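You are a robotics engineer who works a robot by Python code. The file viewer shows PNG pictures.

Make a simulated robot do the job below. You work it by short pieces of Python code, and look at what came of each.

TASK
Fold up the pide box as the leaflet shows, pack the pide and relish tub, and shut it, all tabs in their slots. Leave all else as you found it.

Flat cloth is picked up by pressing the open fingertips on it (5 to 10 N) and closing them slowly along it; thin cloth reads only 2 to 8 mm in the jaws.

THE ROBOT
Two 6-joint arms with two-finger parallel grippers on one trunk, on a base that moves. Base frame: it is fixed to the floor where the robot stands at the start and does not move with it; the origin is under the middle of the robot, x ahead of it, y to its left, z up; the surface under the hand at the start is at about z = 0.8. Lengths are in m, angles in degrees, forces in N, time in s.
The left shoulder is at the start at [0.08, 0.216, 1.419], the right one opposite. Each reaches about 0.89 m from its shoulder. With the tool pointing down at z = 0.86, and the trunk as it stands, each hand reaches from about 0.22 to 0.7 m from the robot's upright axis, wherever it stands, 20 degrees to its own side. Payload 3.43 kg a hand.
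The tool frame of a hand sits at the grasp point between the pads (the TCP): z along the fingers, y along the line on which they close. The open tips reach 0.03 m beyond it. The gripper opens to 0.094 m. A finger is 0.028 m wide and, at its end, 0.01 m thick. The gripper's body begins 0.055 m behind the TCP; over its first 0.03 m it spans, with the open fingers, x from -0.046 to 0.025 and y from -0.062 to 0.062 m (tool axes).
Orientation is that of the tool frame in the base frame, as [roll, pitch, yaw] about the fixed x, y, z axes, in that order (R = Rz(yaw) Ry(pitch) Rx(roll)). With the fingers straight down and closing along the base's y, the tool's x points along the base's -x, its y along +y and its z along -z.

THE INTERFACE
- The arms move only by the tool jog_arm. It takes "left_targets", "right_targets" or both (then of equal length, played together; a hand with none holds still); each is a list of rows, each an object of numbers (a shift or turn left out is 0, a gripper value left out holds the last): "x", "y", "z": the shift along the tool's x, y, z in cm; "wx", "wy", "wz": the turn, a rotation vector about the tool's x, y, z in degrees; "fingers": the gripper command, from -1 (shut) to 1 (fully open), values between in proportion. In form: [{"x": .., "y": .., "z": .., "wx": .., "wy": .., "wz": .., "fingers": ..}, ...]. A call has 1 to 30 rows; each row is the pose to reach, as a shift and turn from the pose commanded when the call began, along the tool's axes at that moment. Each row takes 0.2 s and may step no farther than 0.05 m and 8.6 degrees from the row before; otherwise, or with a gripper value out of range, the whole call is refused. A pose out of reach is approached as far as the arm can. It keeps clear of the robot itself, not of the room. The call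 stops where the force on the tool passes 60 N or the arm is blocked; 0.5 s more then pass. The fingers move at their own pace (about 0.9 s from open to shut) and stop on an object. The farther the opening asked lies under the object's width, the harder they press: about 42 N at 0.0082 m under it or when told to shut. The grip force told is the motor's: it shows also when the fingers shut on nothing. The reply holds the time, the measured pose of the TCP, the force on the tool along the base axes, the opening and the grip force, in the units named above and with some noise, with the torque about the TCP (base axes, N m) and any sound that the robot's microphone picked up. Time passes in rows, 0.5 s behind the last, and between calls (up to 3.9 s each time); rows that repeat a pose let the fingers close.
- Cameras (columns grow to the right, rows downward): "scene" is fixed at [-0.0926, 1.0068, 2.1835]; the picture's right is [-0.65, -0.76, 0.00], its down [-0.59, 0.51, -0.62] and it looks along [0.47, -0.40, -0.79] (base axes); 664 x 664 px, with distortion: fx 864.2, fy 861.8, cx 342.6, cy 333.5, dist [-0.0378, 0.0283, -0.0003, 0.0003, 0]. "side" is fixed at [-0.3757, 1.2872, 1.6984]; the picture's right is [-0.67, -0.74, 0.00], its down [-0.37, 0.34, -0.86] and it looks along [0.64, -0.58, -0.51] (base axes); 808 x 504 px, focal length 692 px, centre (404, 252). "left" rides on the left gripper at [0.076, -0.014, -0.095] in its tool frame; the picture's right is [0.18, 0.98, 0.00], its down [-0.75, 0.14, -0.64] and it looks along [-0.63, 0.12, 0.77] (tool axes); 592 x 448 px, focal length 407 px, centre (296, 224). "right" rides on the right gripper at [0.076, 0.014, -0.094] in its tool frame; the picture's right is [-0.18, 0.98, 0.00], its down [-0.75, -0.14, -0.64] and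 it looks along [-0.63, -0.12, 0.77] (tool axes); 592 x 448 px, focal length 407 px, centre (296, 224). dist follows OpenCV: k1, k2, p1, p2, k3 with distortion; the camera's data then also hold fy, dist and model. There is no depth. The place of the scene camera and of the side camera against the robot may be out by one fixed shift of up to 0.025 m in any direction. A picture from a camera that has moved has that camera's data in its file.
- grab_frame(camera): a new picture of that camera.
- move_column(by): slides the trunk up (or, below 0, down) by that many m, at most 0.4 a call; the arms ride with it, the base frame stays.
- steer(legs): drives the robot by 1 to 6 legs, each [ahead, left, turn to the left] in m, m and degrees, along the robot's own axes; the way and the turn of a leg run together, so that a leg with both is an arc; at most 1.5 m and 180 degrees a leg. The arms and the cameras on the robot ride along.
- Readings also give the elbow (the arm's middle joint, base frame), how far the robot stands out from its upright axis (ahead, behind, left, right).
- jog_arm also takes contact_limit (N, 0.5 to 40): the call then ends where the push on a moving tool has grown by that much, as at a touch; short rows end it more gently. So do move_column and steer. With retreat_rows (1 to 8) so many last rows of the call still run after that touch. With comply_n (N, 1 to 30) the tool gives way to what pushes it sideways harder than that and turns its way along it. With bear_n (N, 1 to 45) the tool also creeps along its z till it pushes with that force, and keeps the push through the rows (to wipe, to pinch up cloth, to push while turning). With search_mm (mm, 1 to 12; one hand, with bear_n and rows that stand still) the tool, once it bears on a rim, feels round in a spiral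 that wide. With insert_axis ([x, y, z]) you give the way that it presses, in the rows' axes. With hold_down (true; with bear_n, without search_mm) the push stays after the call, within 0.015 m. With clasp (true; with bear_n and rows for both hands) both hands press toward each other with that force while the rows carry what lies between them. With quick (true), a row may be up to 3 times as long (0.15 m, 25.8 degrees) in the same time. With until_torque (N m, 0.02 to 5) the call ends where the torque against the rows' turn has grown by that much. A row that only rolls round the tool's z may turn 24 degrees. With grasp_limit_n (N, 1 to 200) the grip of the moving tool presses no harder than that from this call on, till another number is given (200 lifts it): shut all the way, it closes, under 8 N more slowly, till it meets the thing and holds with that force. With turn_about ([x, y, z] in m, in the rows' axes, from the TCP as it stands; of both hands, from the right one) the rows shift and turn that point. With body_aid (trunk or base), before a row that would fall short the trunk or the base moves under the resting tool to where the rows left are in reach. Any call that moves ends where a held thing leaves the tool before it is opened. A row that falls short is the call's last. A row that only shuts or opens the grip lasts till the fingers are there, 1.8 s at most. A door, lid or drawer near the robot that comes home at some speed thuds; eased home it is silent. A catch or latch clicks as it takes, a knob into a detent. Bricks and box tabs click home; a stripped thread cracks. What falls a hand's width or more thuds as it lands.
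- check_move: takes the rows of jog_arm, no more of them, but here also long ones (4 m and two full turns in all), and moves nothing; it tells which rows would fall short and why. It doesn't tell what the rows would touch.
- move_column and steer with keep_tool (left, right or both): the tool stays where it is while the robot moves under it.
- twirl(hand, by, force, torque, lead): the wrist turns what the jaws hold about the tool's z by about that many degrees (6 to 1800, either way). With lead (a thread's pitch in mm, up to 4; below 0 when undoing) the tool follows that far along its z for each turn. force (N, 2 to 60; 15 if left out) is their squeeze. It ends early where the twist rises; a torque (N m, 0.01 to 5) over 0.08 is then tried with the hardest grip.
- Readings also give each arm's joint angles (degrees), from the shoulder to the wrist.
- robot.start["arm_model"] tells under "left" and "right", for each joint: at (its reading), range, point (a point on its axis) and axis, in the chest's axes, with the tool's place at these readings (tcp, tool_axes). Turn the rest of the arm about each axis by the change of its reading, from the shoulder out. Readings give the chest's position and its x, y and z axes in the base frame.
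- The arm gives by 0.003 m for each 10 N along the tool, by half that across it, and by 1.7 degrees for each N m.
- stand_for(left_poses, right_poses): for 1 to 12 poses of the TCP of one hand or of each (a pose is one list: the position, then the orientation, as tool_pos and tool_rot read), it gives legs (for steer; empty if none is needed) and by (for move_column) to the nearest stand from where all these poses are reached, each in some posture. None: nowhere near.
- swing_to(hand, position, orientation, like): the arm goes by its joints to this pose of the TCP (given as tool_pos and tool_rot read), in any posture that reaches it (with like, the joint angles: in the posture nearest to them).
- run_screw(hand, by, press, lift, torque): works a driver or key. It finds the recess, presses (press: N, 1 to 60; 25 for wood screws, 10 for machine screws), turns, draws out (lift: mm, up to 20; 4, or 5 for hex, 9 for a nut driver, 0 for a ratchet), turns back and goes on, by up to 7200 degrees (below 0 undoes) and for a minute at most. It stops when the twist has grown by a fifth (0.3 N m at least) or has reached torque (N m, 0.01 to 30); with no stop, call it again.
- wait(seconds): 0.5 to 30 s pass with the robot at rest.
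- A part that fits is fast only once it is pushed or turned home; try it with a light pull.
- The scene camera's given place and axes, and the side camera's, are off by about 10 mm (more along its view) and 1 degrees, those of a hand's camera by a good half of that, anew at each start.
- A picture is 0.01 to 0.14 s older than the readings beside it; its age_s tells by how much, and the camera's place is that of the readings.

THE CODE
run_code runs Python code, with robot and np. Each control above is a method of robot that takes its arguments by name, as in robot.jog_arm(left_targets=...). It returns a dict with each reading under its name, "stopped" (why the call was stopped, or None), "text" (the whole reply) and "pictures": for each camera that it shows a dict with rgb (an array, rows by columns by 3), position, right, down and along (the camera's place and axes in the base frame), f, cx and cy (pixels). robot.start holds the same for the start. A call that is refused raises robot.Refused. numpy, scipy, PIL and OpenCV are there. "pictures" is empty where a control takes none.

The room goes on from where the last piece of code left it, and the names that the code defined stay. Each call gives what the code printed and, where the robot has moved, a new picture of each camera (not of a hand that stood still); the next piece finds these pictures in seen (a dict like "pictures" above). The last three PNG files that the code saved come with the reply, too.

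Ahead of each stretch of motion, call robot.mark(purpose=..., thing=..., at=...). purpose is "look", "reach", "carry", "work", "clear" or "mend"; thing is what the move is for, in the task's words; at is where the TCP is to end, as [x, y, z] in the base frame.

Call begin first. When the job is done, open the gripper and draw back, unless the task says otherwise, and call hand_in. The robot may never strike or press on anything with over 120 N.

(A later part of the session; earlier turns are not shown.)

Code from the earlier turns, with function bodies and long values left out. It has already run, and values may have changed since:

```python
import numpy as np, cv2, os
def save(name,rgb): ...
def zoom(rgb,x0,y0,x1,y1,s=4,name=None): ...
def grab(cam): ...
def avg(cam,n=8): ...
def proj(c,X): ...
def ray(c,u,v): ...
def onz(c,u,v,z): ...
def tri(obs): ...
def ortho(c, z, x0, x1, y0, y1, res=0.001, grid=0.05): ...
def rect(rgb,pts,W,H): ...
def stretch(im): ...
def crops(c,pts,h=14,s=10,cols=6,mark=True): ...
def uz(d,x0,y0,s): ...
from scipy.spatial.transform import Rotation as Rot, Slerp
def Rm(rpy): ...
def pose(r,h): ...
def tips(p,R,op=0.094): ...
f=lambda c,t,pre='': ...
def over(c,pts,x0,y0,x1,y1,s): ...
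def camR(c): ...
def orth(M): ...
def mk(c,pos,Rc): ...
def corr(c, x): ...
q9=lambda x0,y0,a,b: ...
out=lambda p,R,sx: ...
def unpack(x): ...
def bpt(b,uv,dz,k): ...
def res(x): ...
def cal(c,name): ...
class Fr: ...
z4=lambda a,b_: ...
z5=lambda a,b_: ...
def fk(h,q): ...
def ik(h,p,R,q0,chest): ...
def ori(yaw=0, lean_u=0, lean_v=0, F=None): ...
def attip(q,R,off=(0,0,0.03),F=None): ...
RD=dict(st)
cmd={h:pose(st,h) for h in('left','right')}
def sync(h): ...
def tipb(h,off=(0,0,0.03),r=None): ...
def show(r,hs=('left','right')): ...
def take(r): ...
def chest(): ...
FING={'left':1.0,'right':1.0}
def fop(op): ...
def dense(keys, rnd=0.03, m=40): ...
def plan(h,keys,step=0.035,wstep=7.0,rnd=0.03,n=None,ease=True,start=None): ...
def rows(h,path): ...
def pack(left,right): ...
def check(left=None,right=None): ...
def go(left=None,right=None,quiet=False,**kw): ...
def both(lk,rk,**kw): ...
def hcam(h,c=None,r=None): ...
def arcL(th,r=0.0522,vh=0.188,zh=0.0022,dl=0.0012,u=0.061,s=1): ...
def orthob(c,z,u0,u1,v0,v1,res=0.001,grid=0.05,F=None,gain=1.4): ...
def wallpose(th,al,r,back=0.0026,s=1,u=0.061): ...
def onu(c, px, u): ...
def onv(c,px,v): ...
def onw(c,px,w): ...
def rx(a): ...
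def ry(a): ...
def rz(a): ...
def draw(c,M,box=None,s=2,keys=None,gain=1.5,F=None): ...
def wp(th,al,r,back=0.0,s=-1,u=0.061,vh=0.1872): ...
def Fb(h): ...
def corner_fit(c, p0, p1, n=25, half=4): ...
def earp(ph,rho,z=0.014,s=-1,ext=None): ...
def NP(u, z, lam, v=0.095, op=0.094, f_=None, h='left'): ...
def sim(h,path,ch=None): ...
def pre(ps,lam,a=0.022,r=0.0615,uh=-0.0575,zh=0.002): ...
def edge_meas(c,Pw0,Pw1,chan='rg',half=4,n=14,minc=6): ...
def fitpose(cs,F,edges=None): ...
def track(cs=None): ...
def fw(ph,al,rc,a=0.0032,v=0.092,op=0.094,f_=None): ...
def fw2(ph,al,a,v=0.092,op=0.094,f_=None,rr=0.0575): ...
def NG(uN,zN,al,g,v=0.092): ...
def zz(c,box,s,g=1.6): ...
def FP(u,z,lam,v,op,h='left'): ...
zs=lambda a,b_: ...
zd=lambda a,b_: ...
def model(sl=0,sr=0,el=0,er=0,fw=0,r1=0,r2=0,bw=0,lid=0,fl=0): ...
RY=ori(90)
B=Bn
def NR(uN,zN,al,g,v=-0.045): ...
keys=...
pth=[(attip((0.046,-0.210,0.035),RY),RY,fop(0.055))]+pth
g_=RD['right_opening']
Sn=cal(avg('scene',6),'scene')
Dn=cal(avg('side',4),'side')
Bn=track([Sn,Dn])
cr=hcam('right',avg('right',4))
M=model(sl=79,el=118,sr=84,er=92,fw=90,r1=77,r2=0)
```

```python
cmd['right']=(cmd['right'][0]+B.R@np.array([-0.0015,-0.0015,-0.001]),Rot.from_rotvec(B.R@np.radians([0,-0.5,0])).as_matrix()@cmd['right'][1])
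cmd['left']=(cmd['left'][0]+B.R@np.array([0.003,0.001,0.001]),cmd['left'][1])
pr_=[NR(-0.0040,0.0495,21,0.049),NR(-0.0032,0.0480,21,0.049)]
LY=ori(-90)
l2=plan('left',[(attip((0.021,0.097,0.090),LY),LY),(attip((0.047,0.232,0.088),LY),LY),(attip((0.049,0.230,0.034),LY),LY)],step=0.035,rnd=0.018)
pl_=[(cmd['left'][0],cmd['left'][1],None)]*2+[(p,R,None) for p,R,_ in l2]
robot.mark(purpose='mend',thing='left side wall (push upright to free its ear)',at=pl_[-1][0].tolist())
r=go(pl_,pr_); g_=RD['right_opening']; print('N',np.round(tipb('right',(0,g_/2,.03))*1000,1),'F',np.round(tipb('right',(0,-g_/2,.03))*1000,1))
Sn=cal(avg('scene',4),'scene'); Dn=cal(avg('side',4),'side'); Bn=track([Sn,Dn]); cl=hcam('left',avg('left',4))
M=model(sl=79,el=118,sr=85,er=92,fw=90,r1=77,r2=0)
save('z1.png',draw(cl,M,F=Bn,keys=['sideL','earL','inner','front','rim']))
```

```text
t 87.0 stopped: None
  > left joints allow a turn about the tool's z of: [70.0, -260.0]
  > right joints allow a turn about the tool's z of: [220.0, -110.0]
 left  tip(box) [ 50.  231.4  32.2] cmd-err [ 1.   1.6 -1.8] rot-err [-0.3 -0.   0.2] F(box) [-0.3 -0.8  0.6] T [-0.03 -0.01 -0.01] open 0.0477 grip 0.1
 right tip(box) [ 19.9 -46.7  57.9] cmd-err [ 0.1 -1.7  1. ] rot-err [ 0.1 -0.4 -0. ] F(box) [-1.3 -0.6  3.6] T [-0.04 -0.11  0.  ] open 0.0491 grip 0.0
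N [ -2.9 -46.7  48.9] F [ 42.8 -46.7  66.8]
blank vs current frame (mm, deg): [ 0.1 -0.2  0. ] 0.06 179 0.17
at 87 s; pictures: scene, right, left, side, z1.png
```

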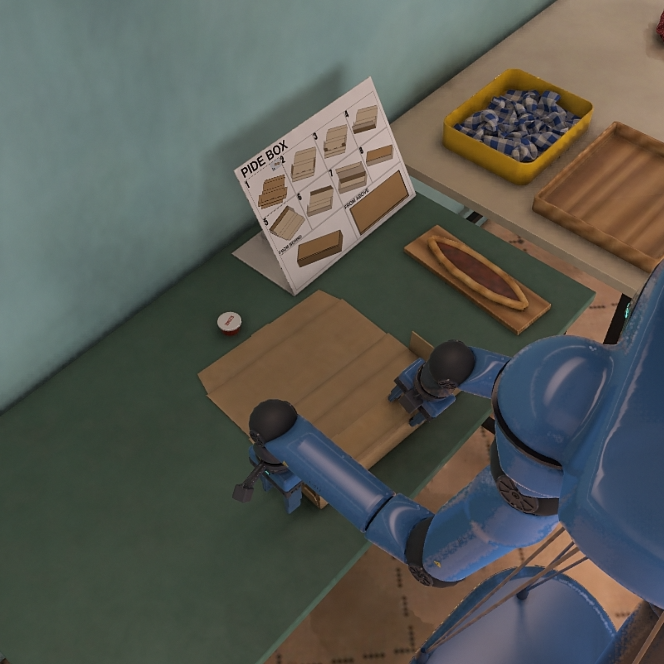

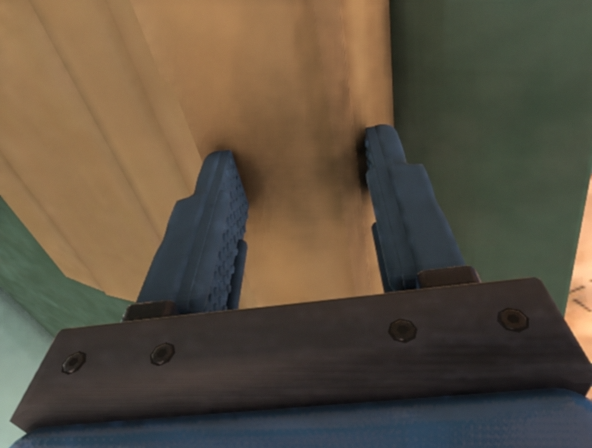

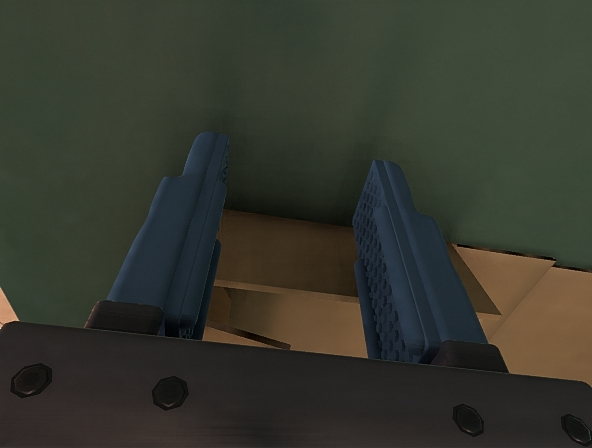

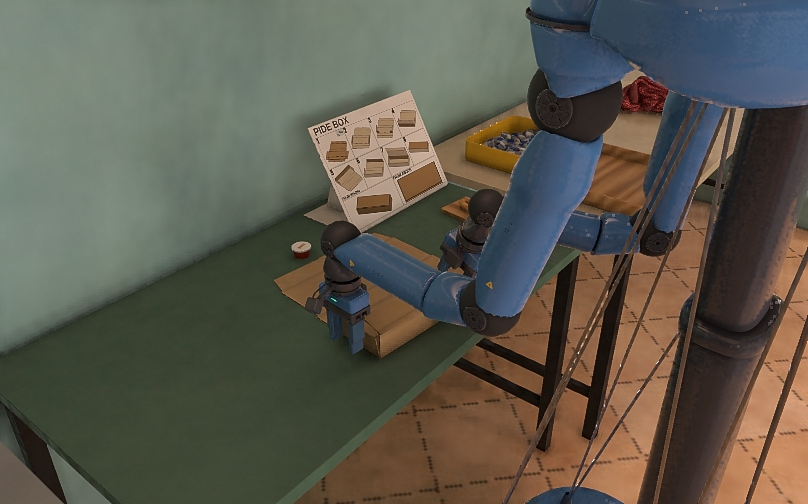

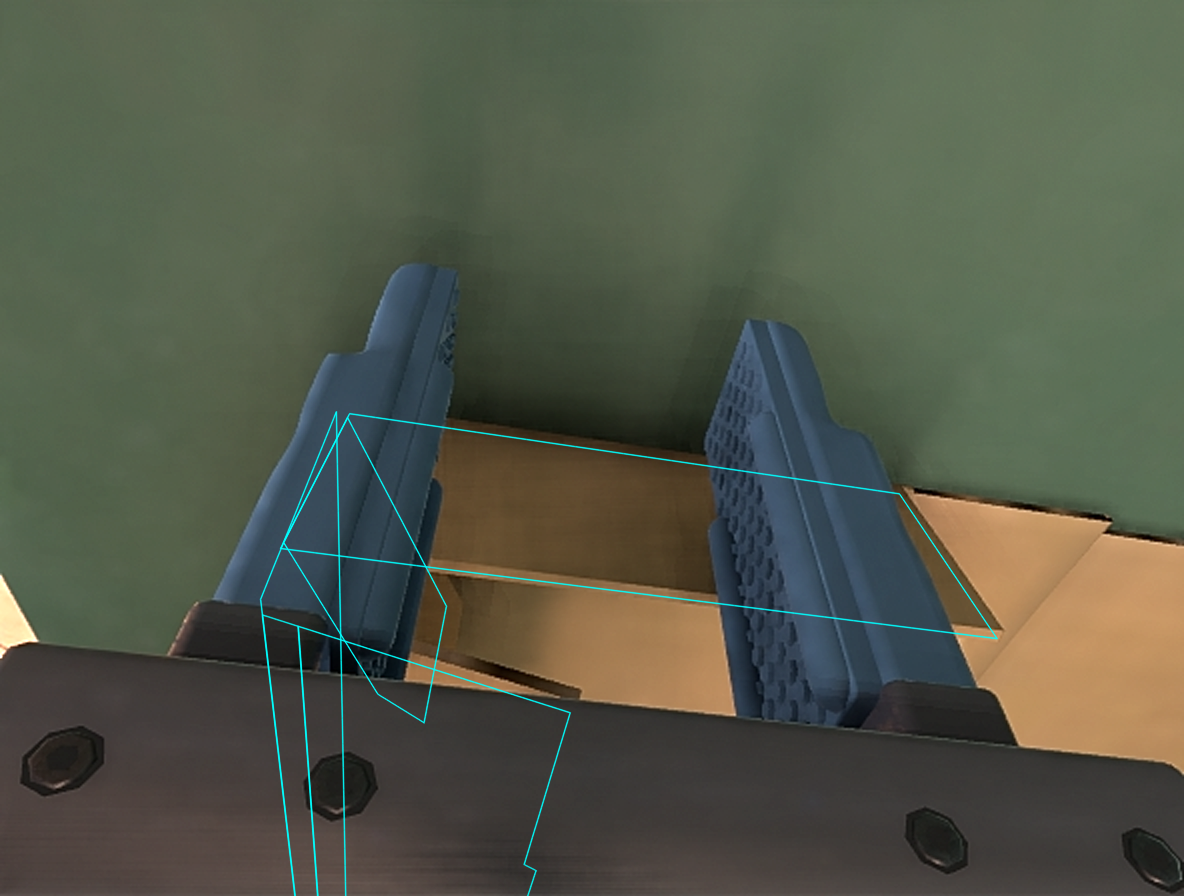

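```python
B=Bn; cmd['left']=(cmd['left'][0]+B.R@np.array([0.001,0.0012,-0.001]),cmd['left'][1])
pth=[(attip(q,LY),LY,None) for q in[(0.050,0.222,0.033),(0.050,0.213,0.033),(0.050,0.2075,0.033),(0.050,0.2052,0.033)]]
robot.mark(purpose='mend',thing='left side wall (push upright to free its ear)',at=pth[-1][0].tolist())
r=go(left=pth)
Sn=cal(avg('scene',4),'scene'); Dn=cal(avg('side',6),'side'); Bn=track([Sn,Dn]); cl=hcam('left',avg('left',4))
M=model(sl=87,el=92,sr=85,er=92,fw=90,r1=78,r2=0)
save('z1.png',draw(cl,M,F=Bn,keys=['sideL','earL','inner','front','rim']))
save('z2.png',np.hstack([zz(Dn,(345,305,405,370),13),draw(Dn,M,(345,305,405,370),13,F=Bn)]))
```

```text
t 88.2 stopped: None
  > left joints allow a turn about the tool's z of: [80.0, -260.0]
 left  tip(box) [ 48.8 202.9  32. ] cmd-err [-1.1 -2.2 -1. ] rot-err [-0.3  0.1  0.2] F(box) [-0.4  0.4  0.9] T [-0.01  0.03 -0.04] open 0.048 grip 0.2
 right tip(box) [ 19.6 -46.5  57.6] cmd-err [-0.1 -1.7  0.8] rot-err [ 0.1 -0.3 -0. ] F(box) [-1.5 -0.9  3.2] T [ 0.05 -0.07 -0.01] open 0.049 grip 0.1
blank vs current frame (mm, deg): [0.3 0.2 0. ] -0.07 174 0.15
at 88 s; pictures: scene, left, side, z1.png, z2.png
```

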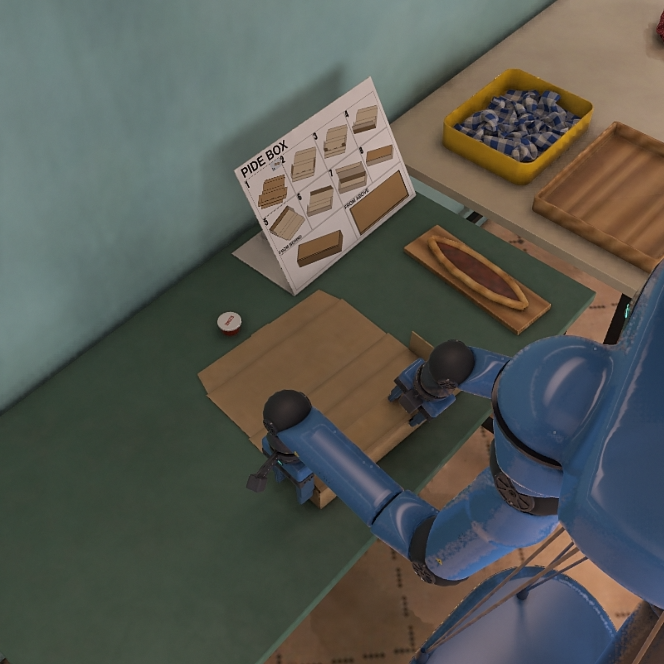

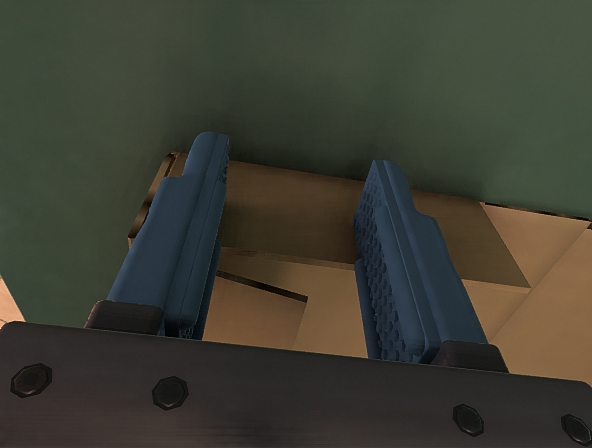

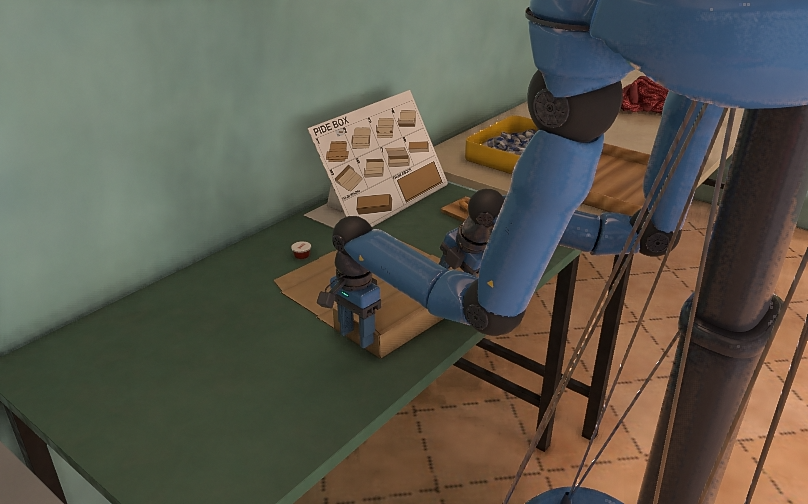

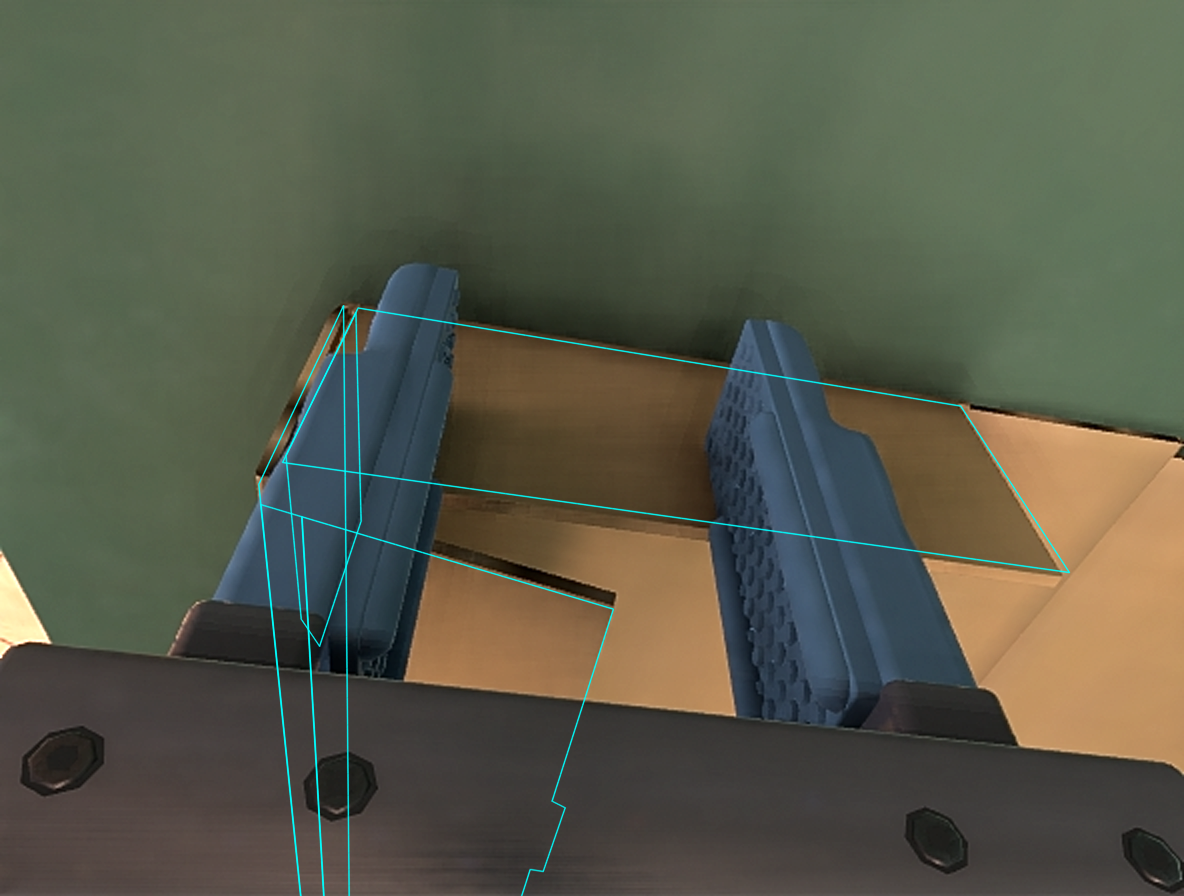

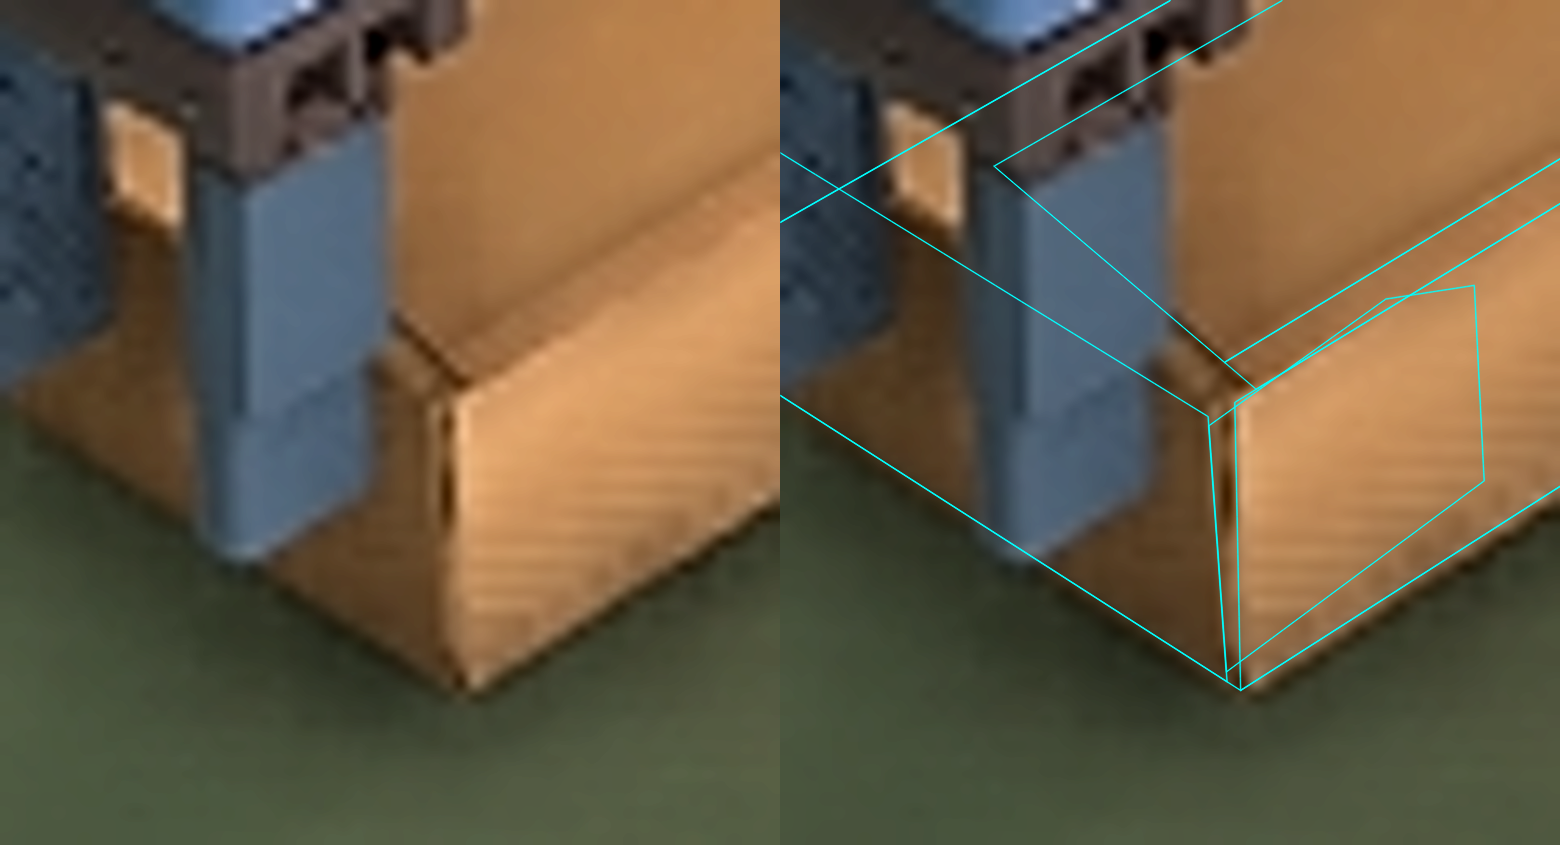

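```python
B=Bn
seq=[(-0.003,0.0470,15,0.049),(-0.003,0.0465,8,0.0455),(-0.003,0.0450,1,0.0455),(-0.003,0.0400,0,0.042),(-0.003,0.0345,0,0.0385),(-0.003,0.0295,0,0.0345),(-0.003,0.0260,0,0.030)]
pth=[NR(*s_,v=-0.0465) for s_ in seq]
robot.mark(purpose='work',thing='inner front wall (roll it in over the ears)',at=pth[-1][0].tolist())
r=go(right=pth,contact_limit=20); g_=RD['right_opening']; print('N',np.round(tipb('right',(0,g_/2,.03))*1000,1),'F',np.round(tipb('right',(0,-g_/2,.03))*1000,1))
Sn=cal(avg('scene',4),'scene'); Dn=cal(avg('side',6),'side'); Bn=track([Sn,Dn]); cl=hcam('left',avg('left',4)); cr=hcam('right',avg('right',4))
M=model(sl=90,el=90,sr=86,er=90,fw=90,r1=92,r2=48)
save('z1.png',np.hstack([draw(cl,M,s=1.5,F=Bn,keys=['sideL','earL','inner','front','rim']),draw(cr,M,s=1.5,F=Bn,keys=['sideR','earR','inner','front','rim'])]))
save('z2.png',np.hstack([zz(Sn,(400,320,490,410),9),zz(Dn,(345,295,435,385),9)]))
```

```text
t 90.3 stopped: stopped in row 7 (right hand): the force on the tool changed by as much as was asked; the commanded pose now lies on the row's line, as far along as the tool got
  > right joints allow a turn about the tool's z of: [230.0, -110.0]
  > stopped in row 7 (right hand): the force on the tool changed by as much as was asked; the commanded pose now lies on the row's line, as far along as the tool got
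 left  tip(box) [ 48.7 202.5  32.9] cmd-err [-0.7 -2.4 -0.1] rot-err [-0.3  0.1  0.2] F(box) [ 0.2  0.1 -0.5] T [ 0.01 -0.   -0.02] open 0.0477 grip 0.1
 right tip(box) [ 19.  -46.9  35.3] cmd-err [ 6.9 -0.4  9.3] rot-err [ 0.  -0.3  0.2] F(box) [0.1 1.2 0.8] T [-0.01 -0.16 -0.03] open 0.0318 grip 7.7
N [  3.1 -46.9  35.2] F [ 34.9 -46.8  35.4]
blank vs current frame (mm, deg): [ 5.7 -0.9  0. ] 0.09 158 0.14
at 90 s; pictures: scene, right, side, z1.png, z2.png
```

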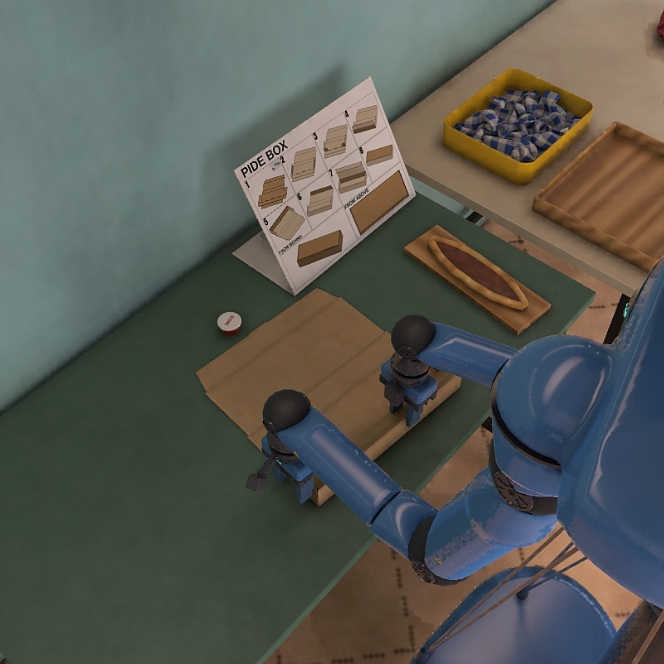

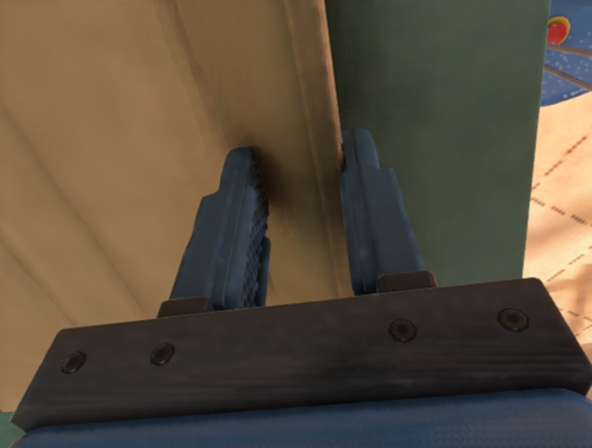

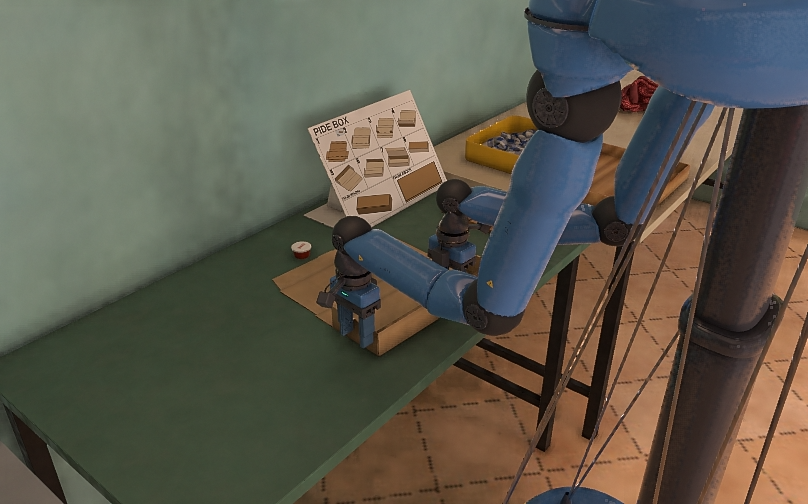

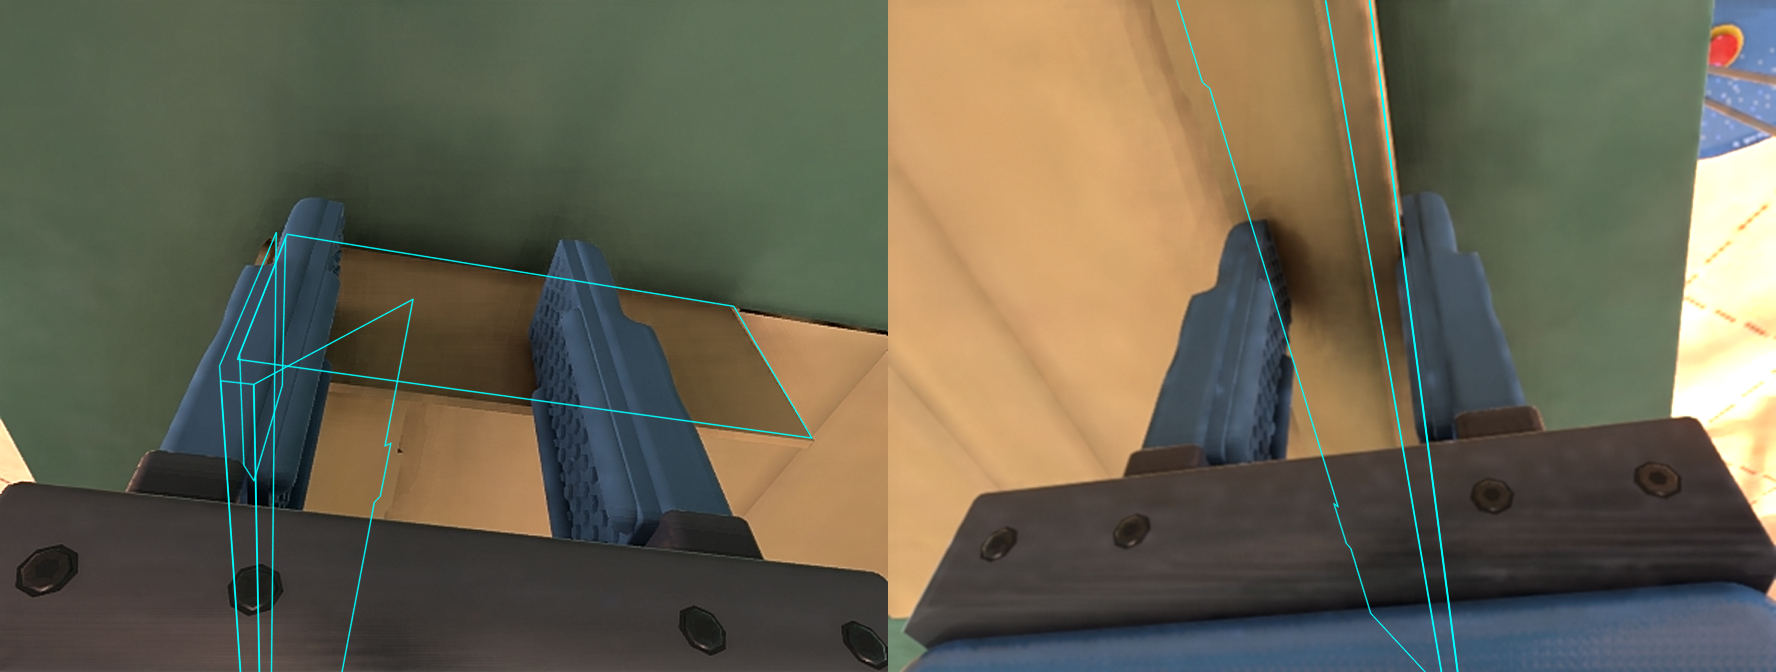

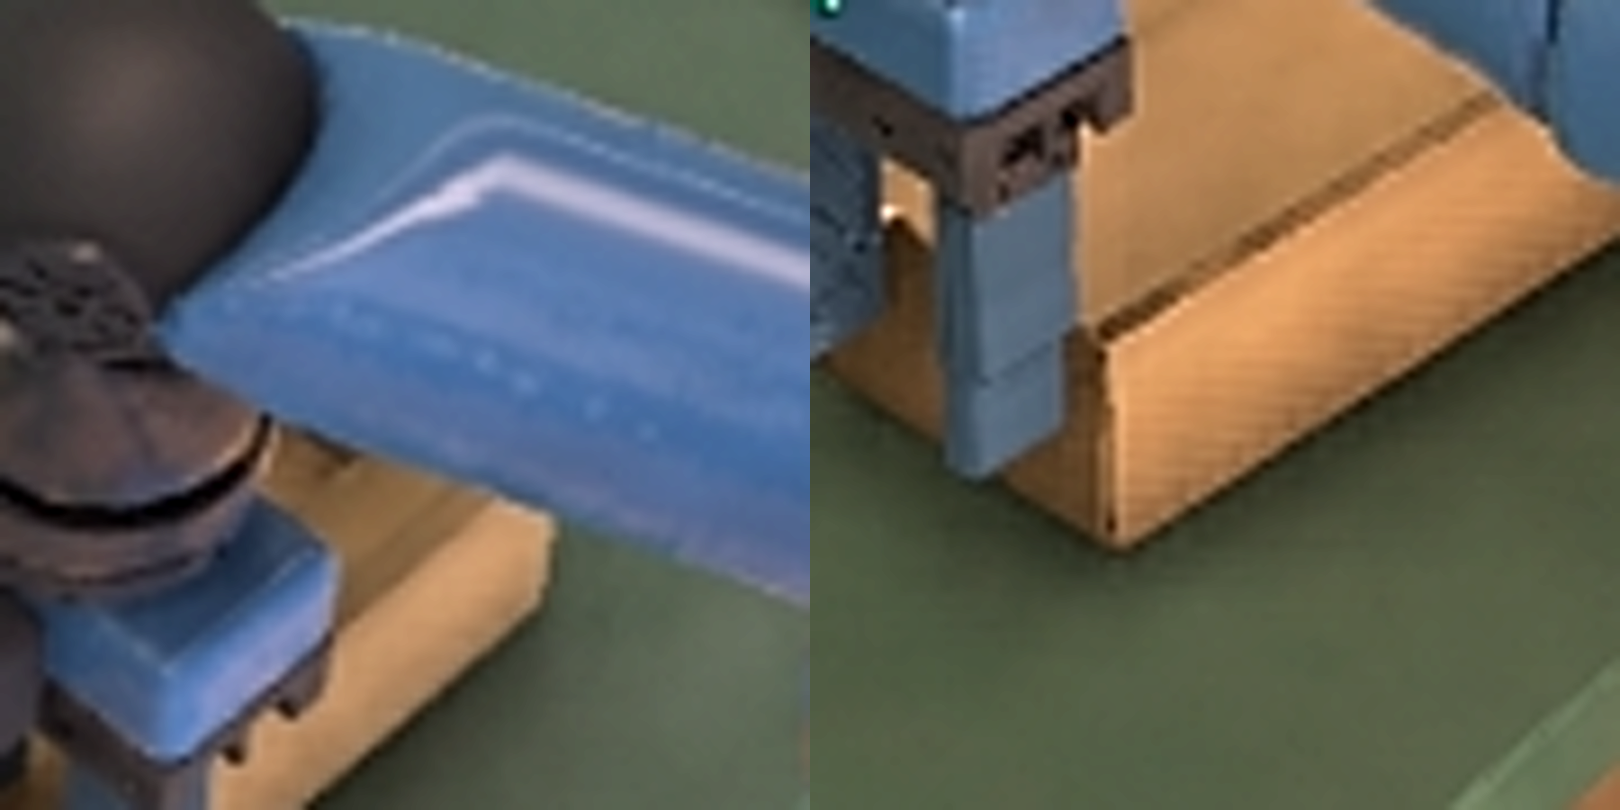

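```python
B=Bn; FING['right']=fop(0.030)
print(np.round(tipb('right',(0,0.0159,.03))*1000,1))
seq=[(-0.0032,0.0335,0,0.026),(-0.0036,0.0320,0,0.021),(-0.004,0.0310,0,0.016),(-0.0045,0.0305,0,0.011),(-0.005,0.0305,0,0.006)]
pth=[]
for uN,zN,al,g in seq:
    k=NR(uN,zN,al,max(g+0.003,0.0096),v=-0.0455); pth.append((k[0],k[1],fop(g)))
pth+=[pth[-1]]*2
robot.mark(purpose='work',thing='inner front wall (press its tabs into the slots)',at=pth[-1][0].tolist())
r=go(right=pth); g_=RD['right_opening']; print('N',np.round(tipb('right',(0,g_/2,.03))*1000,1),'F',np.round(tipb('right',(0,-g_/2,.03))*1000,1))
Sn=cal(avg('scene',4),'scene'); Dn=cal(avg('side',6),'side'); Bn=track([Sn,Dn]); cl=hcam('left',avg('left',4)); cr=hcam('right',avg('right',4))
M=model(sl=90,el=90,sr=86,er=90,fw=90,r1=90,r2=90)
save('z1.png',np.hstack([draw(cl,M,s=1.5,F=Bn,keys=['sideL','earL','inner','front','rim']),draw(cr,M,s=1.5,F=Bn,keys=['sideR','earR','inner','front','rim'])]))
```

```text
[ -2.7 -46.   35.2]
t 91.8 stopped: None
  > left_mean force: [-0.23, 0.5, 0.26]
  > right_mean force: [2.33, -0.54, 7.81]
  > right joints allow a turn about the tool's z of: [230.0, -110.0]
 left  tip(box) [ 42.9 203.7  33. ] cmd-err [-1.1 -2.   0. ] rot-err [-0.3  0.1  0.2] F(box) [-0.2 -0.8  0.6] T [ 0.01 -0.01  0.03] open 0.0477 grip 0.0
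 right tip(box) [  1.4 -44.7  34.1] cmd-err [1.4 0.8 3.6] rot-err [ 0.1 -0.3 -0. ] F(box) [ 2.2 -1.1  6.8] T [-0.05 -0.36  0.03] open 0.0172 grip 36.4
N [ -7.2 -44.7  34.1] F [ 10.  -44.7  34.1]
blank vs current frame (mm, deg): [-3.9  1.   0. ] -0.08 159 0.16
at 92 s; pictures: scene, right, side, z1.png
```

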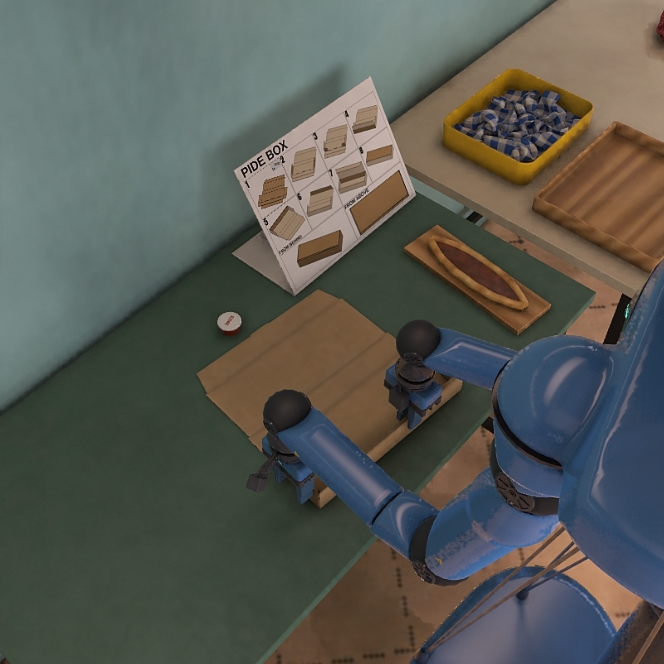

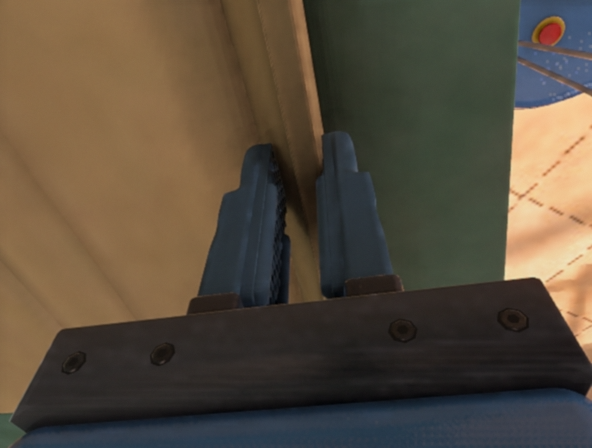

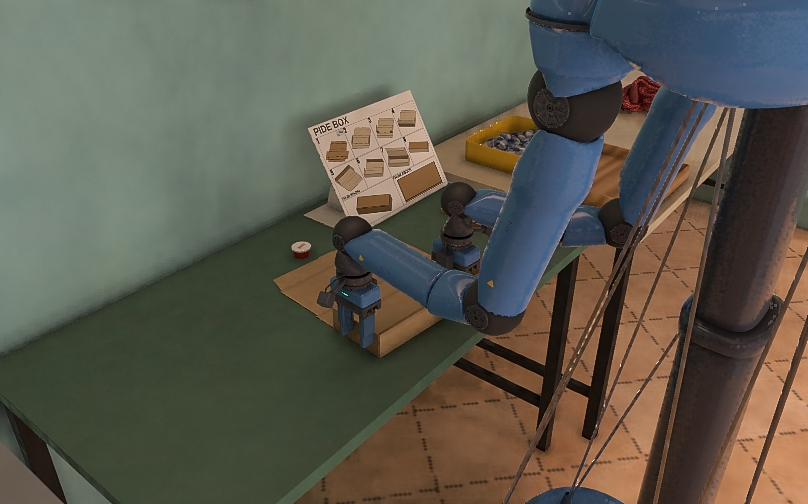

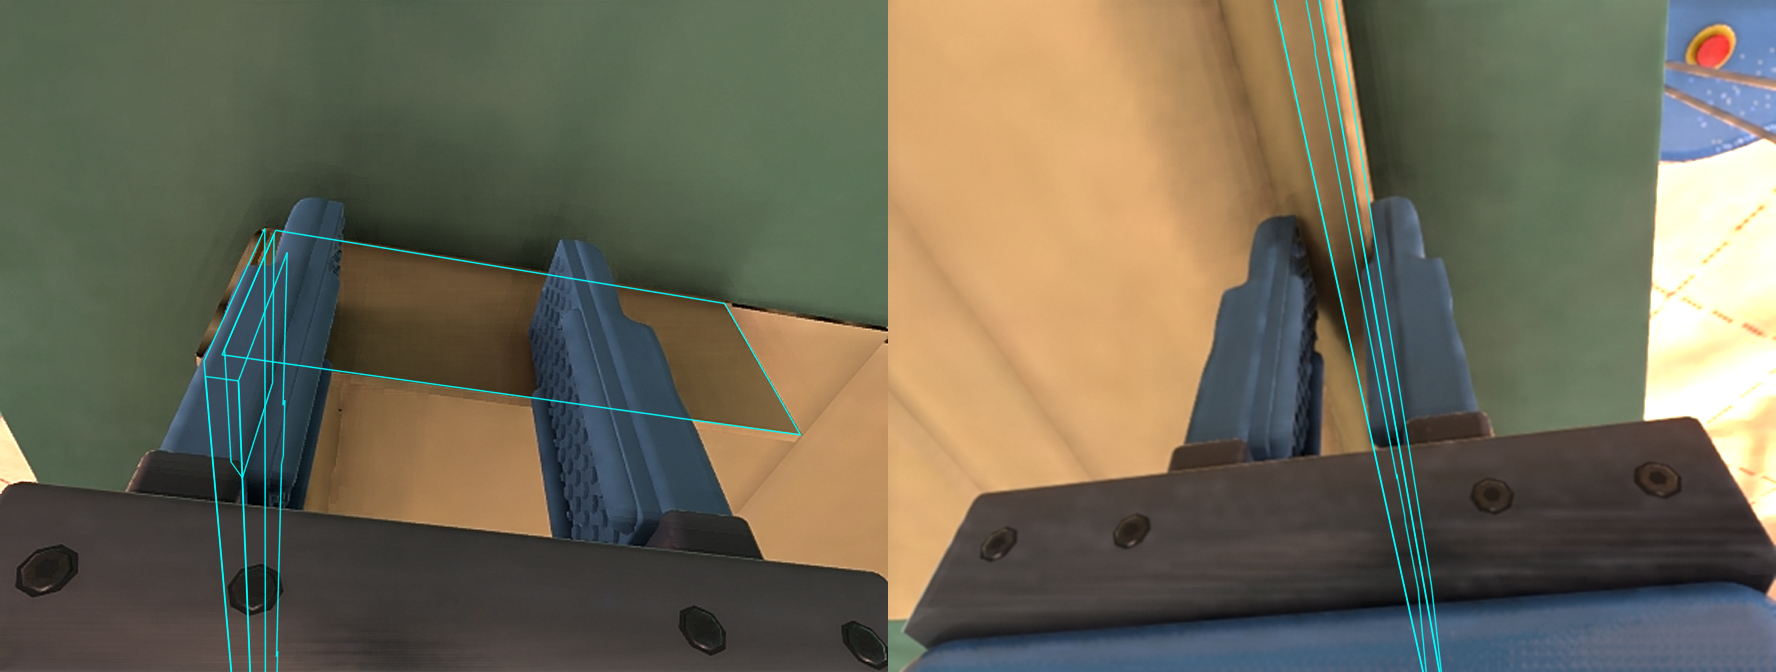

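```python
B=Bn; cl=hcam('left',avg('left',8)); cr=hcam('right',avg('right',8))
def enh(c,box,s):
    im=zoom(c['rgb'],*box,s).astype(float); lo,hi=np.percentile(im[...,0],[8,99.7]); return np.clip((im-lo*0.6)/(hi-lo*0.6)*255,0,255).astype(np.uint8)
save('z1.png',enh(cl,(190,230,290,350),8)); save('z2.png',enh(cr,(170,0,370,310),4))
```

```text
at 92 s; pictures: z1.png, z2.png
```

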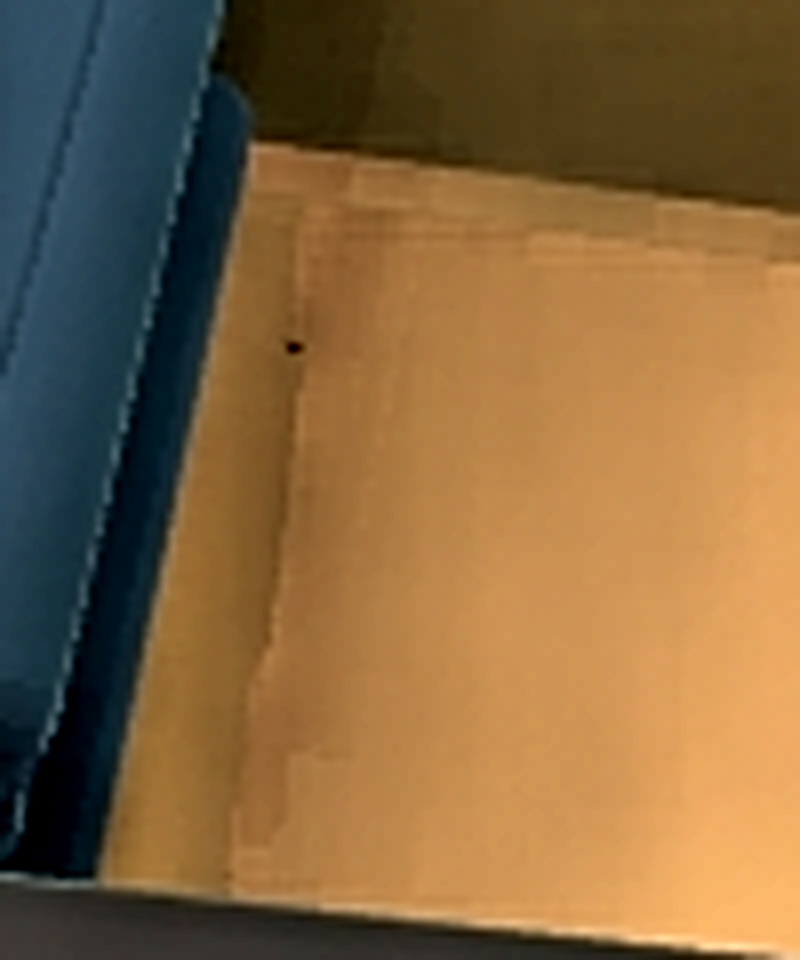

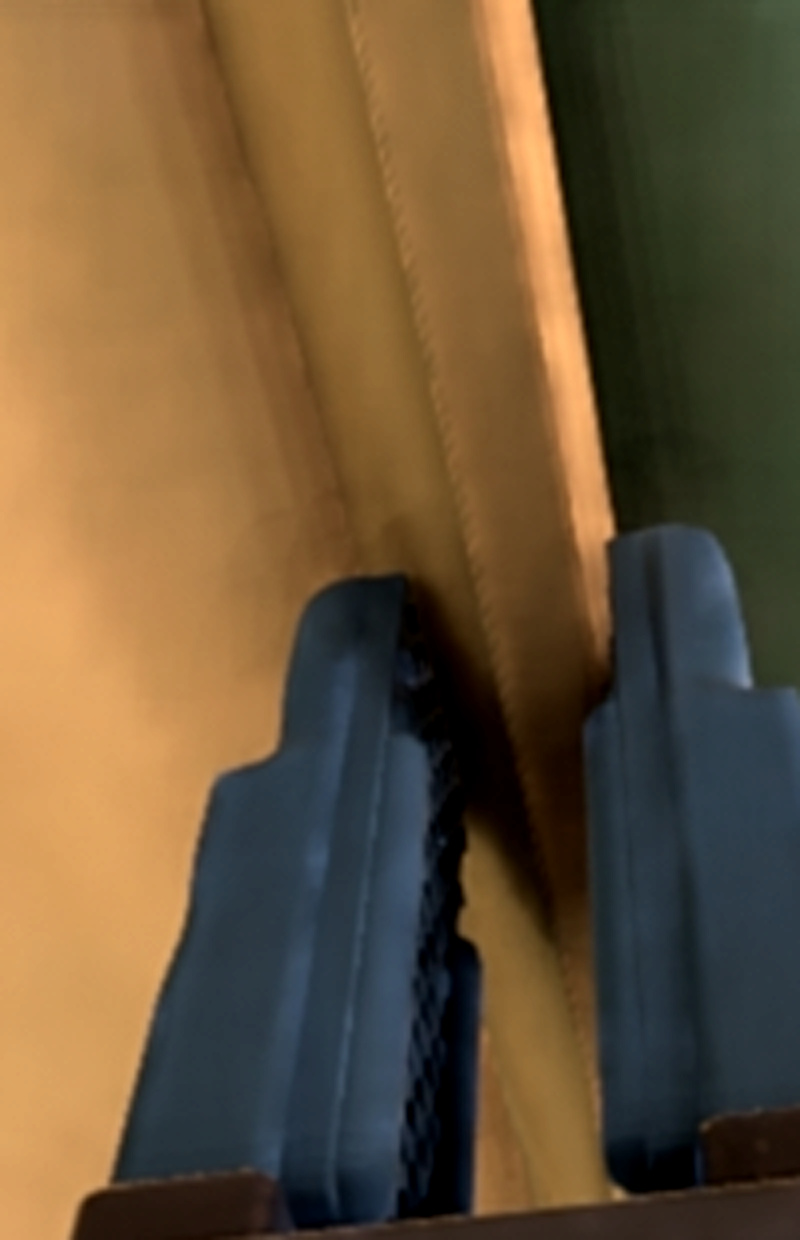

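```python
z8=lambda a,b_:(190+(a+.5)/8-.5,230+(b_+.5)/8-.5); z4=lambda a,b_:(170+(a+.5)/4-.5,(b_+.5)/4-.5)
for n,px,v in[('tab outer root',(293,347),.120),('tab tip outer',(303,365),.119),('tab tip inner',(272,650),.088),('tab inner root',(252,685),.087)]:
    print(n,np.round(onv(cl,z8(*px),v)*1000,1),np.round(onw(cl,z8(*px),0.0045)*1000,1))
# lines along v seen by the right camera: each gives a ray in the (u,z) plane
def uzray(c,p0,p1):
    d0,d1=ray(c,*p0)@B.R,ray(c,*p1)@B.R; n=np.cross(d0,d1); o=B.b(c['position']); m=(d0+d1); return o[[0,2]],m[[0,2]]/np.linalg.norm(m[[0,2]]),n[1]/np.linalg.norm(n)
for n,a,b_ in[('lower edge',(250,175),(350,530)),('r2',(355,10),(480,570)),('r1',(475,10),(585,620)),('foot',(530,5),(612,530))]:
    o,d,e=uzray(cr,z4(*a),z4(*b_)); print(n,round(e,3),{z:round((o[0]+d[0]*(z/1000-o[1])/d[1])*1000,1) for z in(0,4,7,52,55,58)})
```

```text
tab outer root [ 24.6 120.    4.5] [ 24.6 120.    4.5]
tab tip outer [ 25.4 119.    5.1] [ 25.4 118.4   4.5]
tab tip inner [25.6 88.   4.7] [25.6 87.7  4.5]
tab inner root [24.6 87.   7.2] [24.4 83.4  4.5]
lower edge 0.008 {0: np.float64(26.0), 4: np.float64(25.1), 7: np.float64(24.5), 52: np.float64(14.8), 55: np.float64(14.2), 58: np.float64(13.5)}
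r2 0.003 {0: np.float64(12.5), 4: np.float64(12.0), 7: np.float64(11.6), 52: np.float64(5.6), 55: np.float64(5.2), 58: np.float64(4.8)}
r1 0.003 {0: np.float64(1.7), 4: np.float64(1.4), 7: np.float64(1.2), 52: np.float64(-1.9), 55: np.float64(-2.1), 58: np.float64(-2.3)}
foot -0.002 {0: np.float64(-3.2), 4: np.float64(-3.4), 7: np.float64(-3.5), 52: np.float64(-5.2), 55: np.float64(-5.3), 58: np.float64(-5.5)}
at 92 s; pictures: none, as the robot has not moved
```

```python
def NRc(uN,zN,g,gc=None,v=-0.0455,al=0):
    k=NR(uN,zN,al,g,v=v); return (k[0],k[1],fop(g if gc is None else gc))
print(np.round(B.b(cmd['right'][0]),4))
pth=[NRc(-0.0045,0.0325,0.020,0.017),NRc(-0.0045,0.0315,0.027,0.026),NRc(-0.0045,0.0270,0.030,0.029),NRc(-0.0045,0.020,0.030,0.029),NRc(-0.0045,0.014,0.030,0.029),NRc(-0.0045,0.011,0.030,0.029)]
robot.mark(purpose='mend',thing='inner front wall (take it lower)',at=pth[-1][0].tolist())
r=go(right=pth); g_=RD['right_opening']; print('N',np.round(tipb('right',(0,g_/2,.03))*1000,1),'F',np.round(tipb('right',(0,-g_/2,.03))*1000,1))
Bn=track(); cl=hcam('left',avg('left',4)); cr=hcam('right',avg('right',4))
M=model(sl=90,el=90,sr=86,er=90,fw=90,r1=105,r2=45)
save('z1.png',np.hstack([draw(cl,M,s=1.5,F=Bn,keys=['sideL','earL','inner','front','rim']),draw(cr,M,s=1.5,F=Bn,keys=['sideR','earR','inner','front','rim'])]))
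```

```text
[ 0.0038 -0.0465  0.0605]
t 93.2 stopped: None
  > right joints allow a turn about the tool's z of: [230.0, -110.0]
 left  tip(box) [ 43.4 203.6  34.8] cmd-err [-4.4 -1.2  1.8] rot-err [-0.2 -0.2  0.2] F(box) [ 1.   1.8 -0.8] T [ 0.03 -0.04 -0.04] open 0.048 grip 0.0
 right tip(box) [  7.8 -43.1  30.6] cmd-err [-2.4  2.3 19.6] rot-err [ 0.2  0.5 -0. ] F(box) [-7.4 -4.8 46.1] T [-0.15  0.58 -0.06] open 0.0311 grip 6.4
N [ -7.7 -43.1  30.7] F [ 23.4 -43.1  30.5]
blank vs current frame (mm, deg): [-3.3  0.5  0. ] -0.22 155 0.15
at 93 s; pictures: scene, right, left, side, z1.png
```

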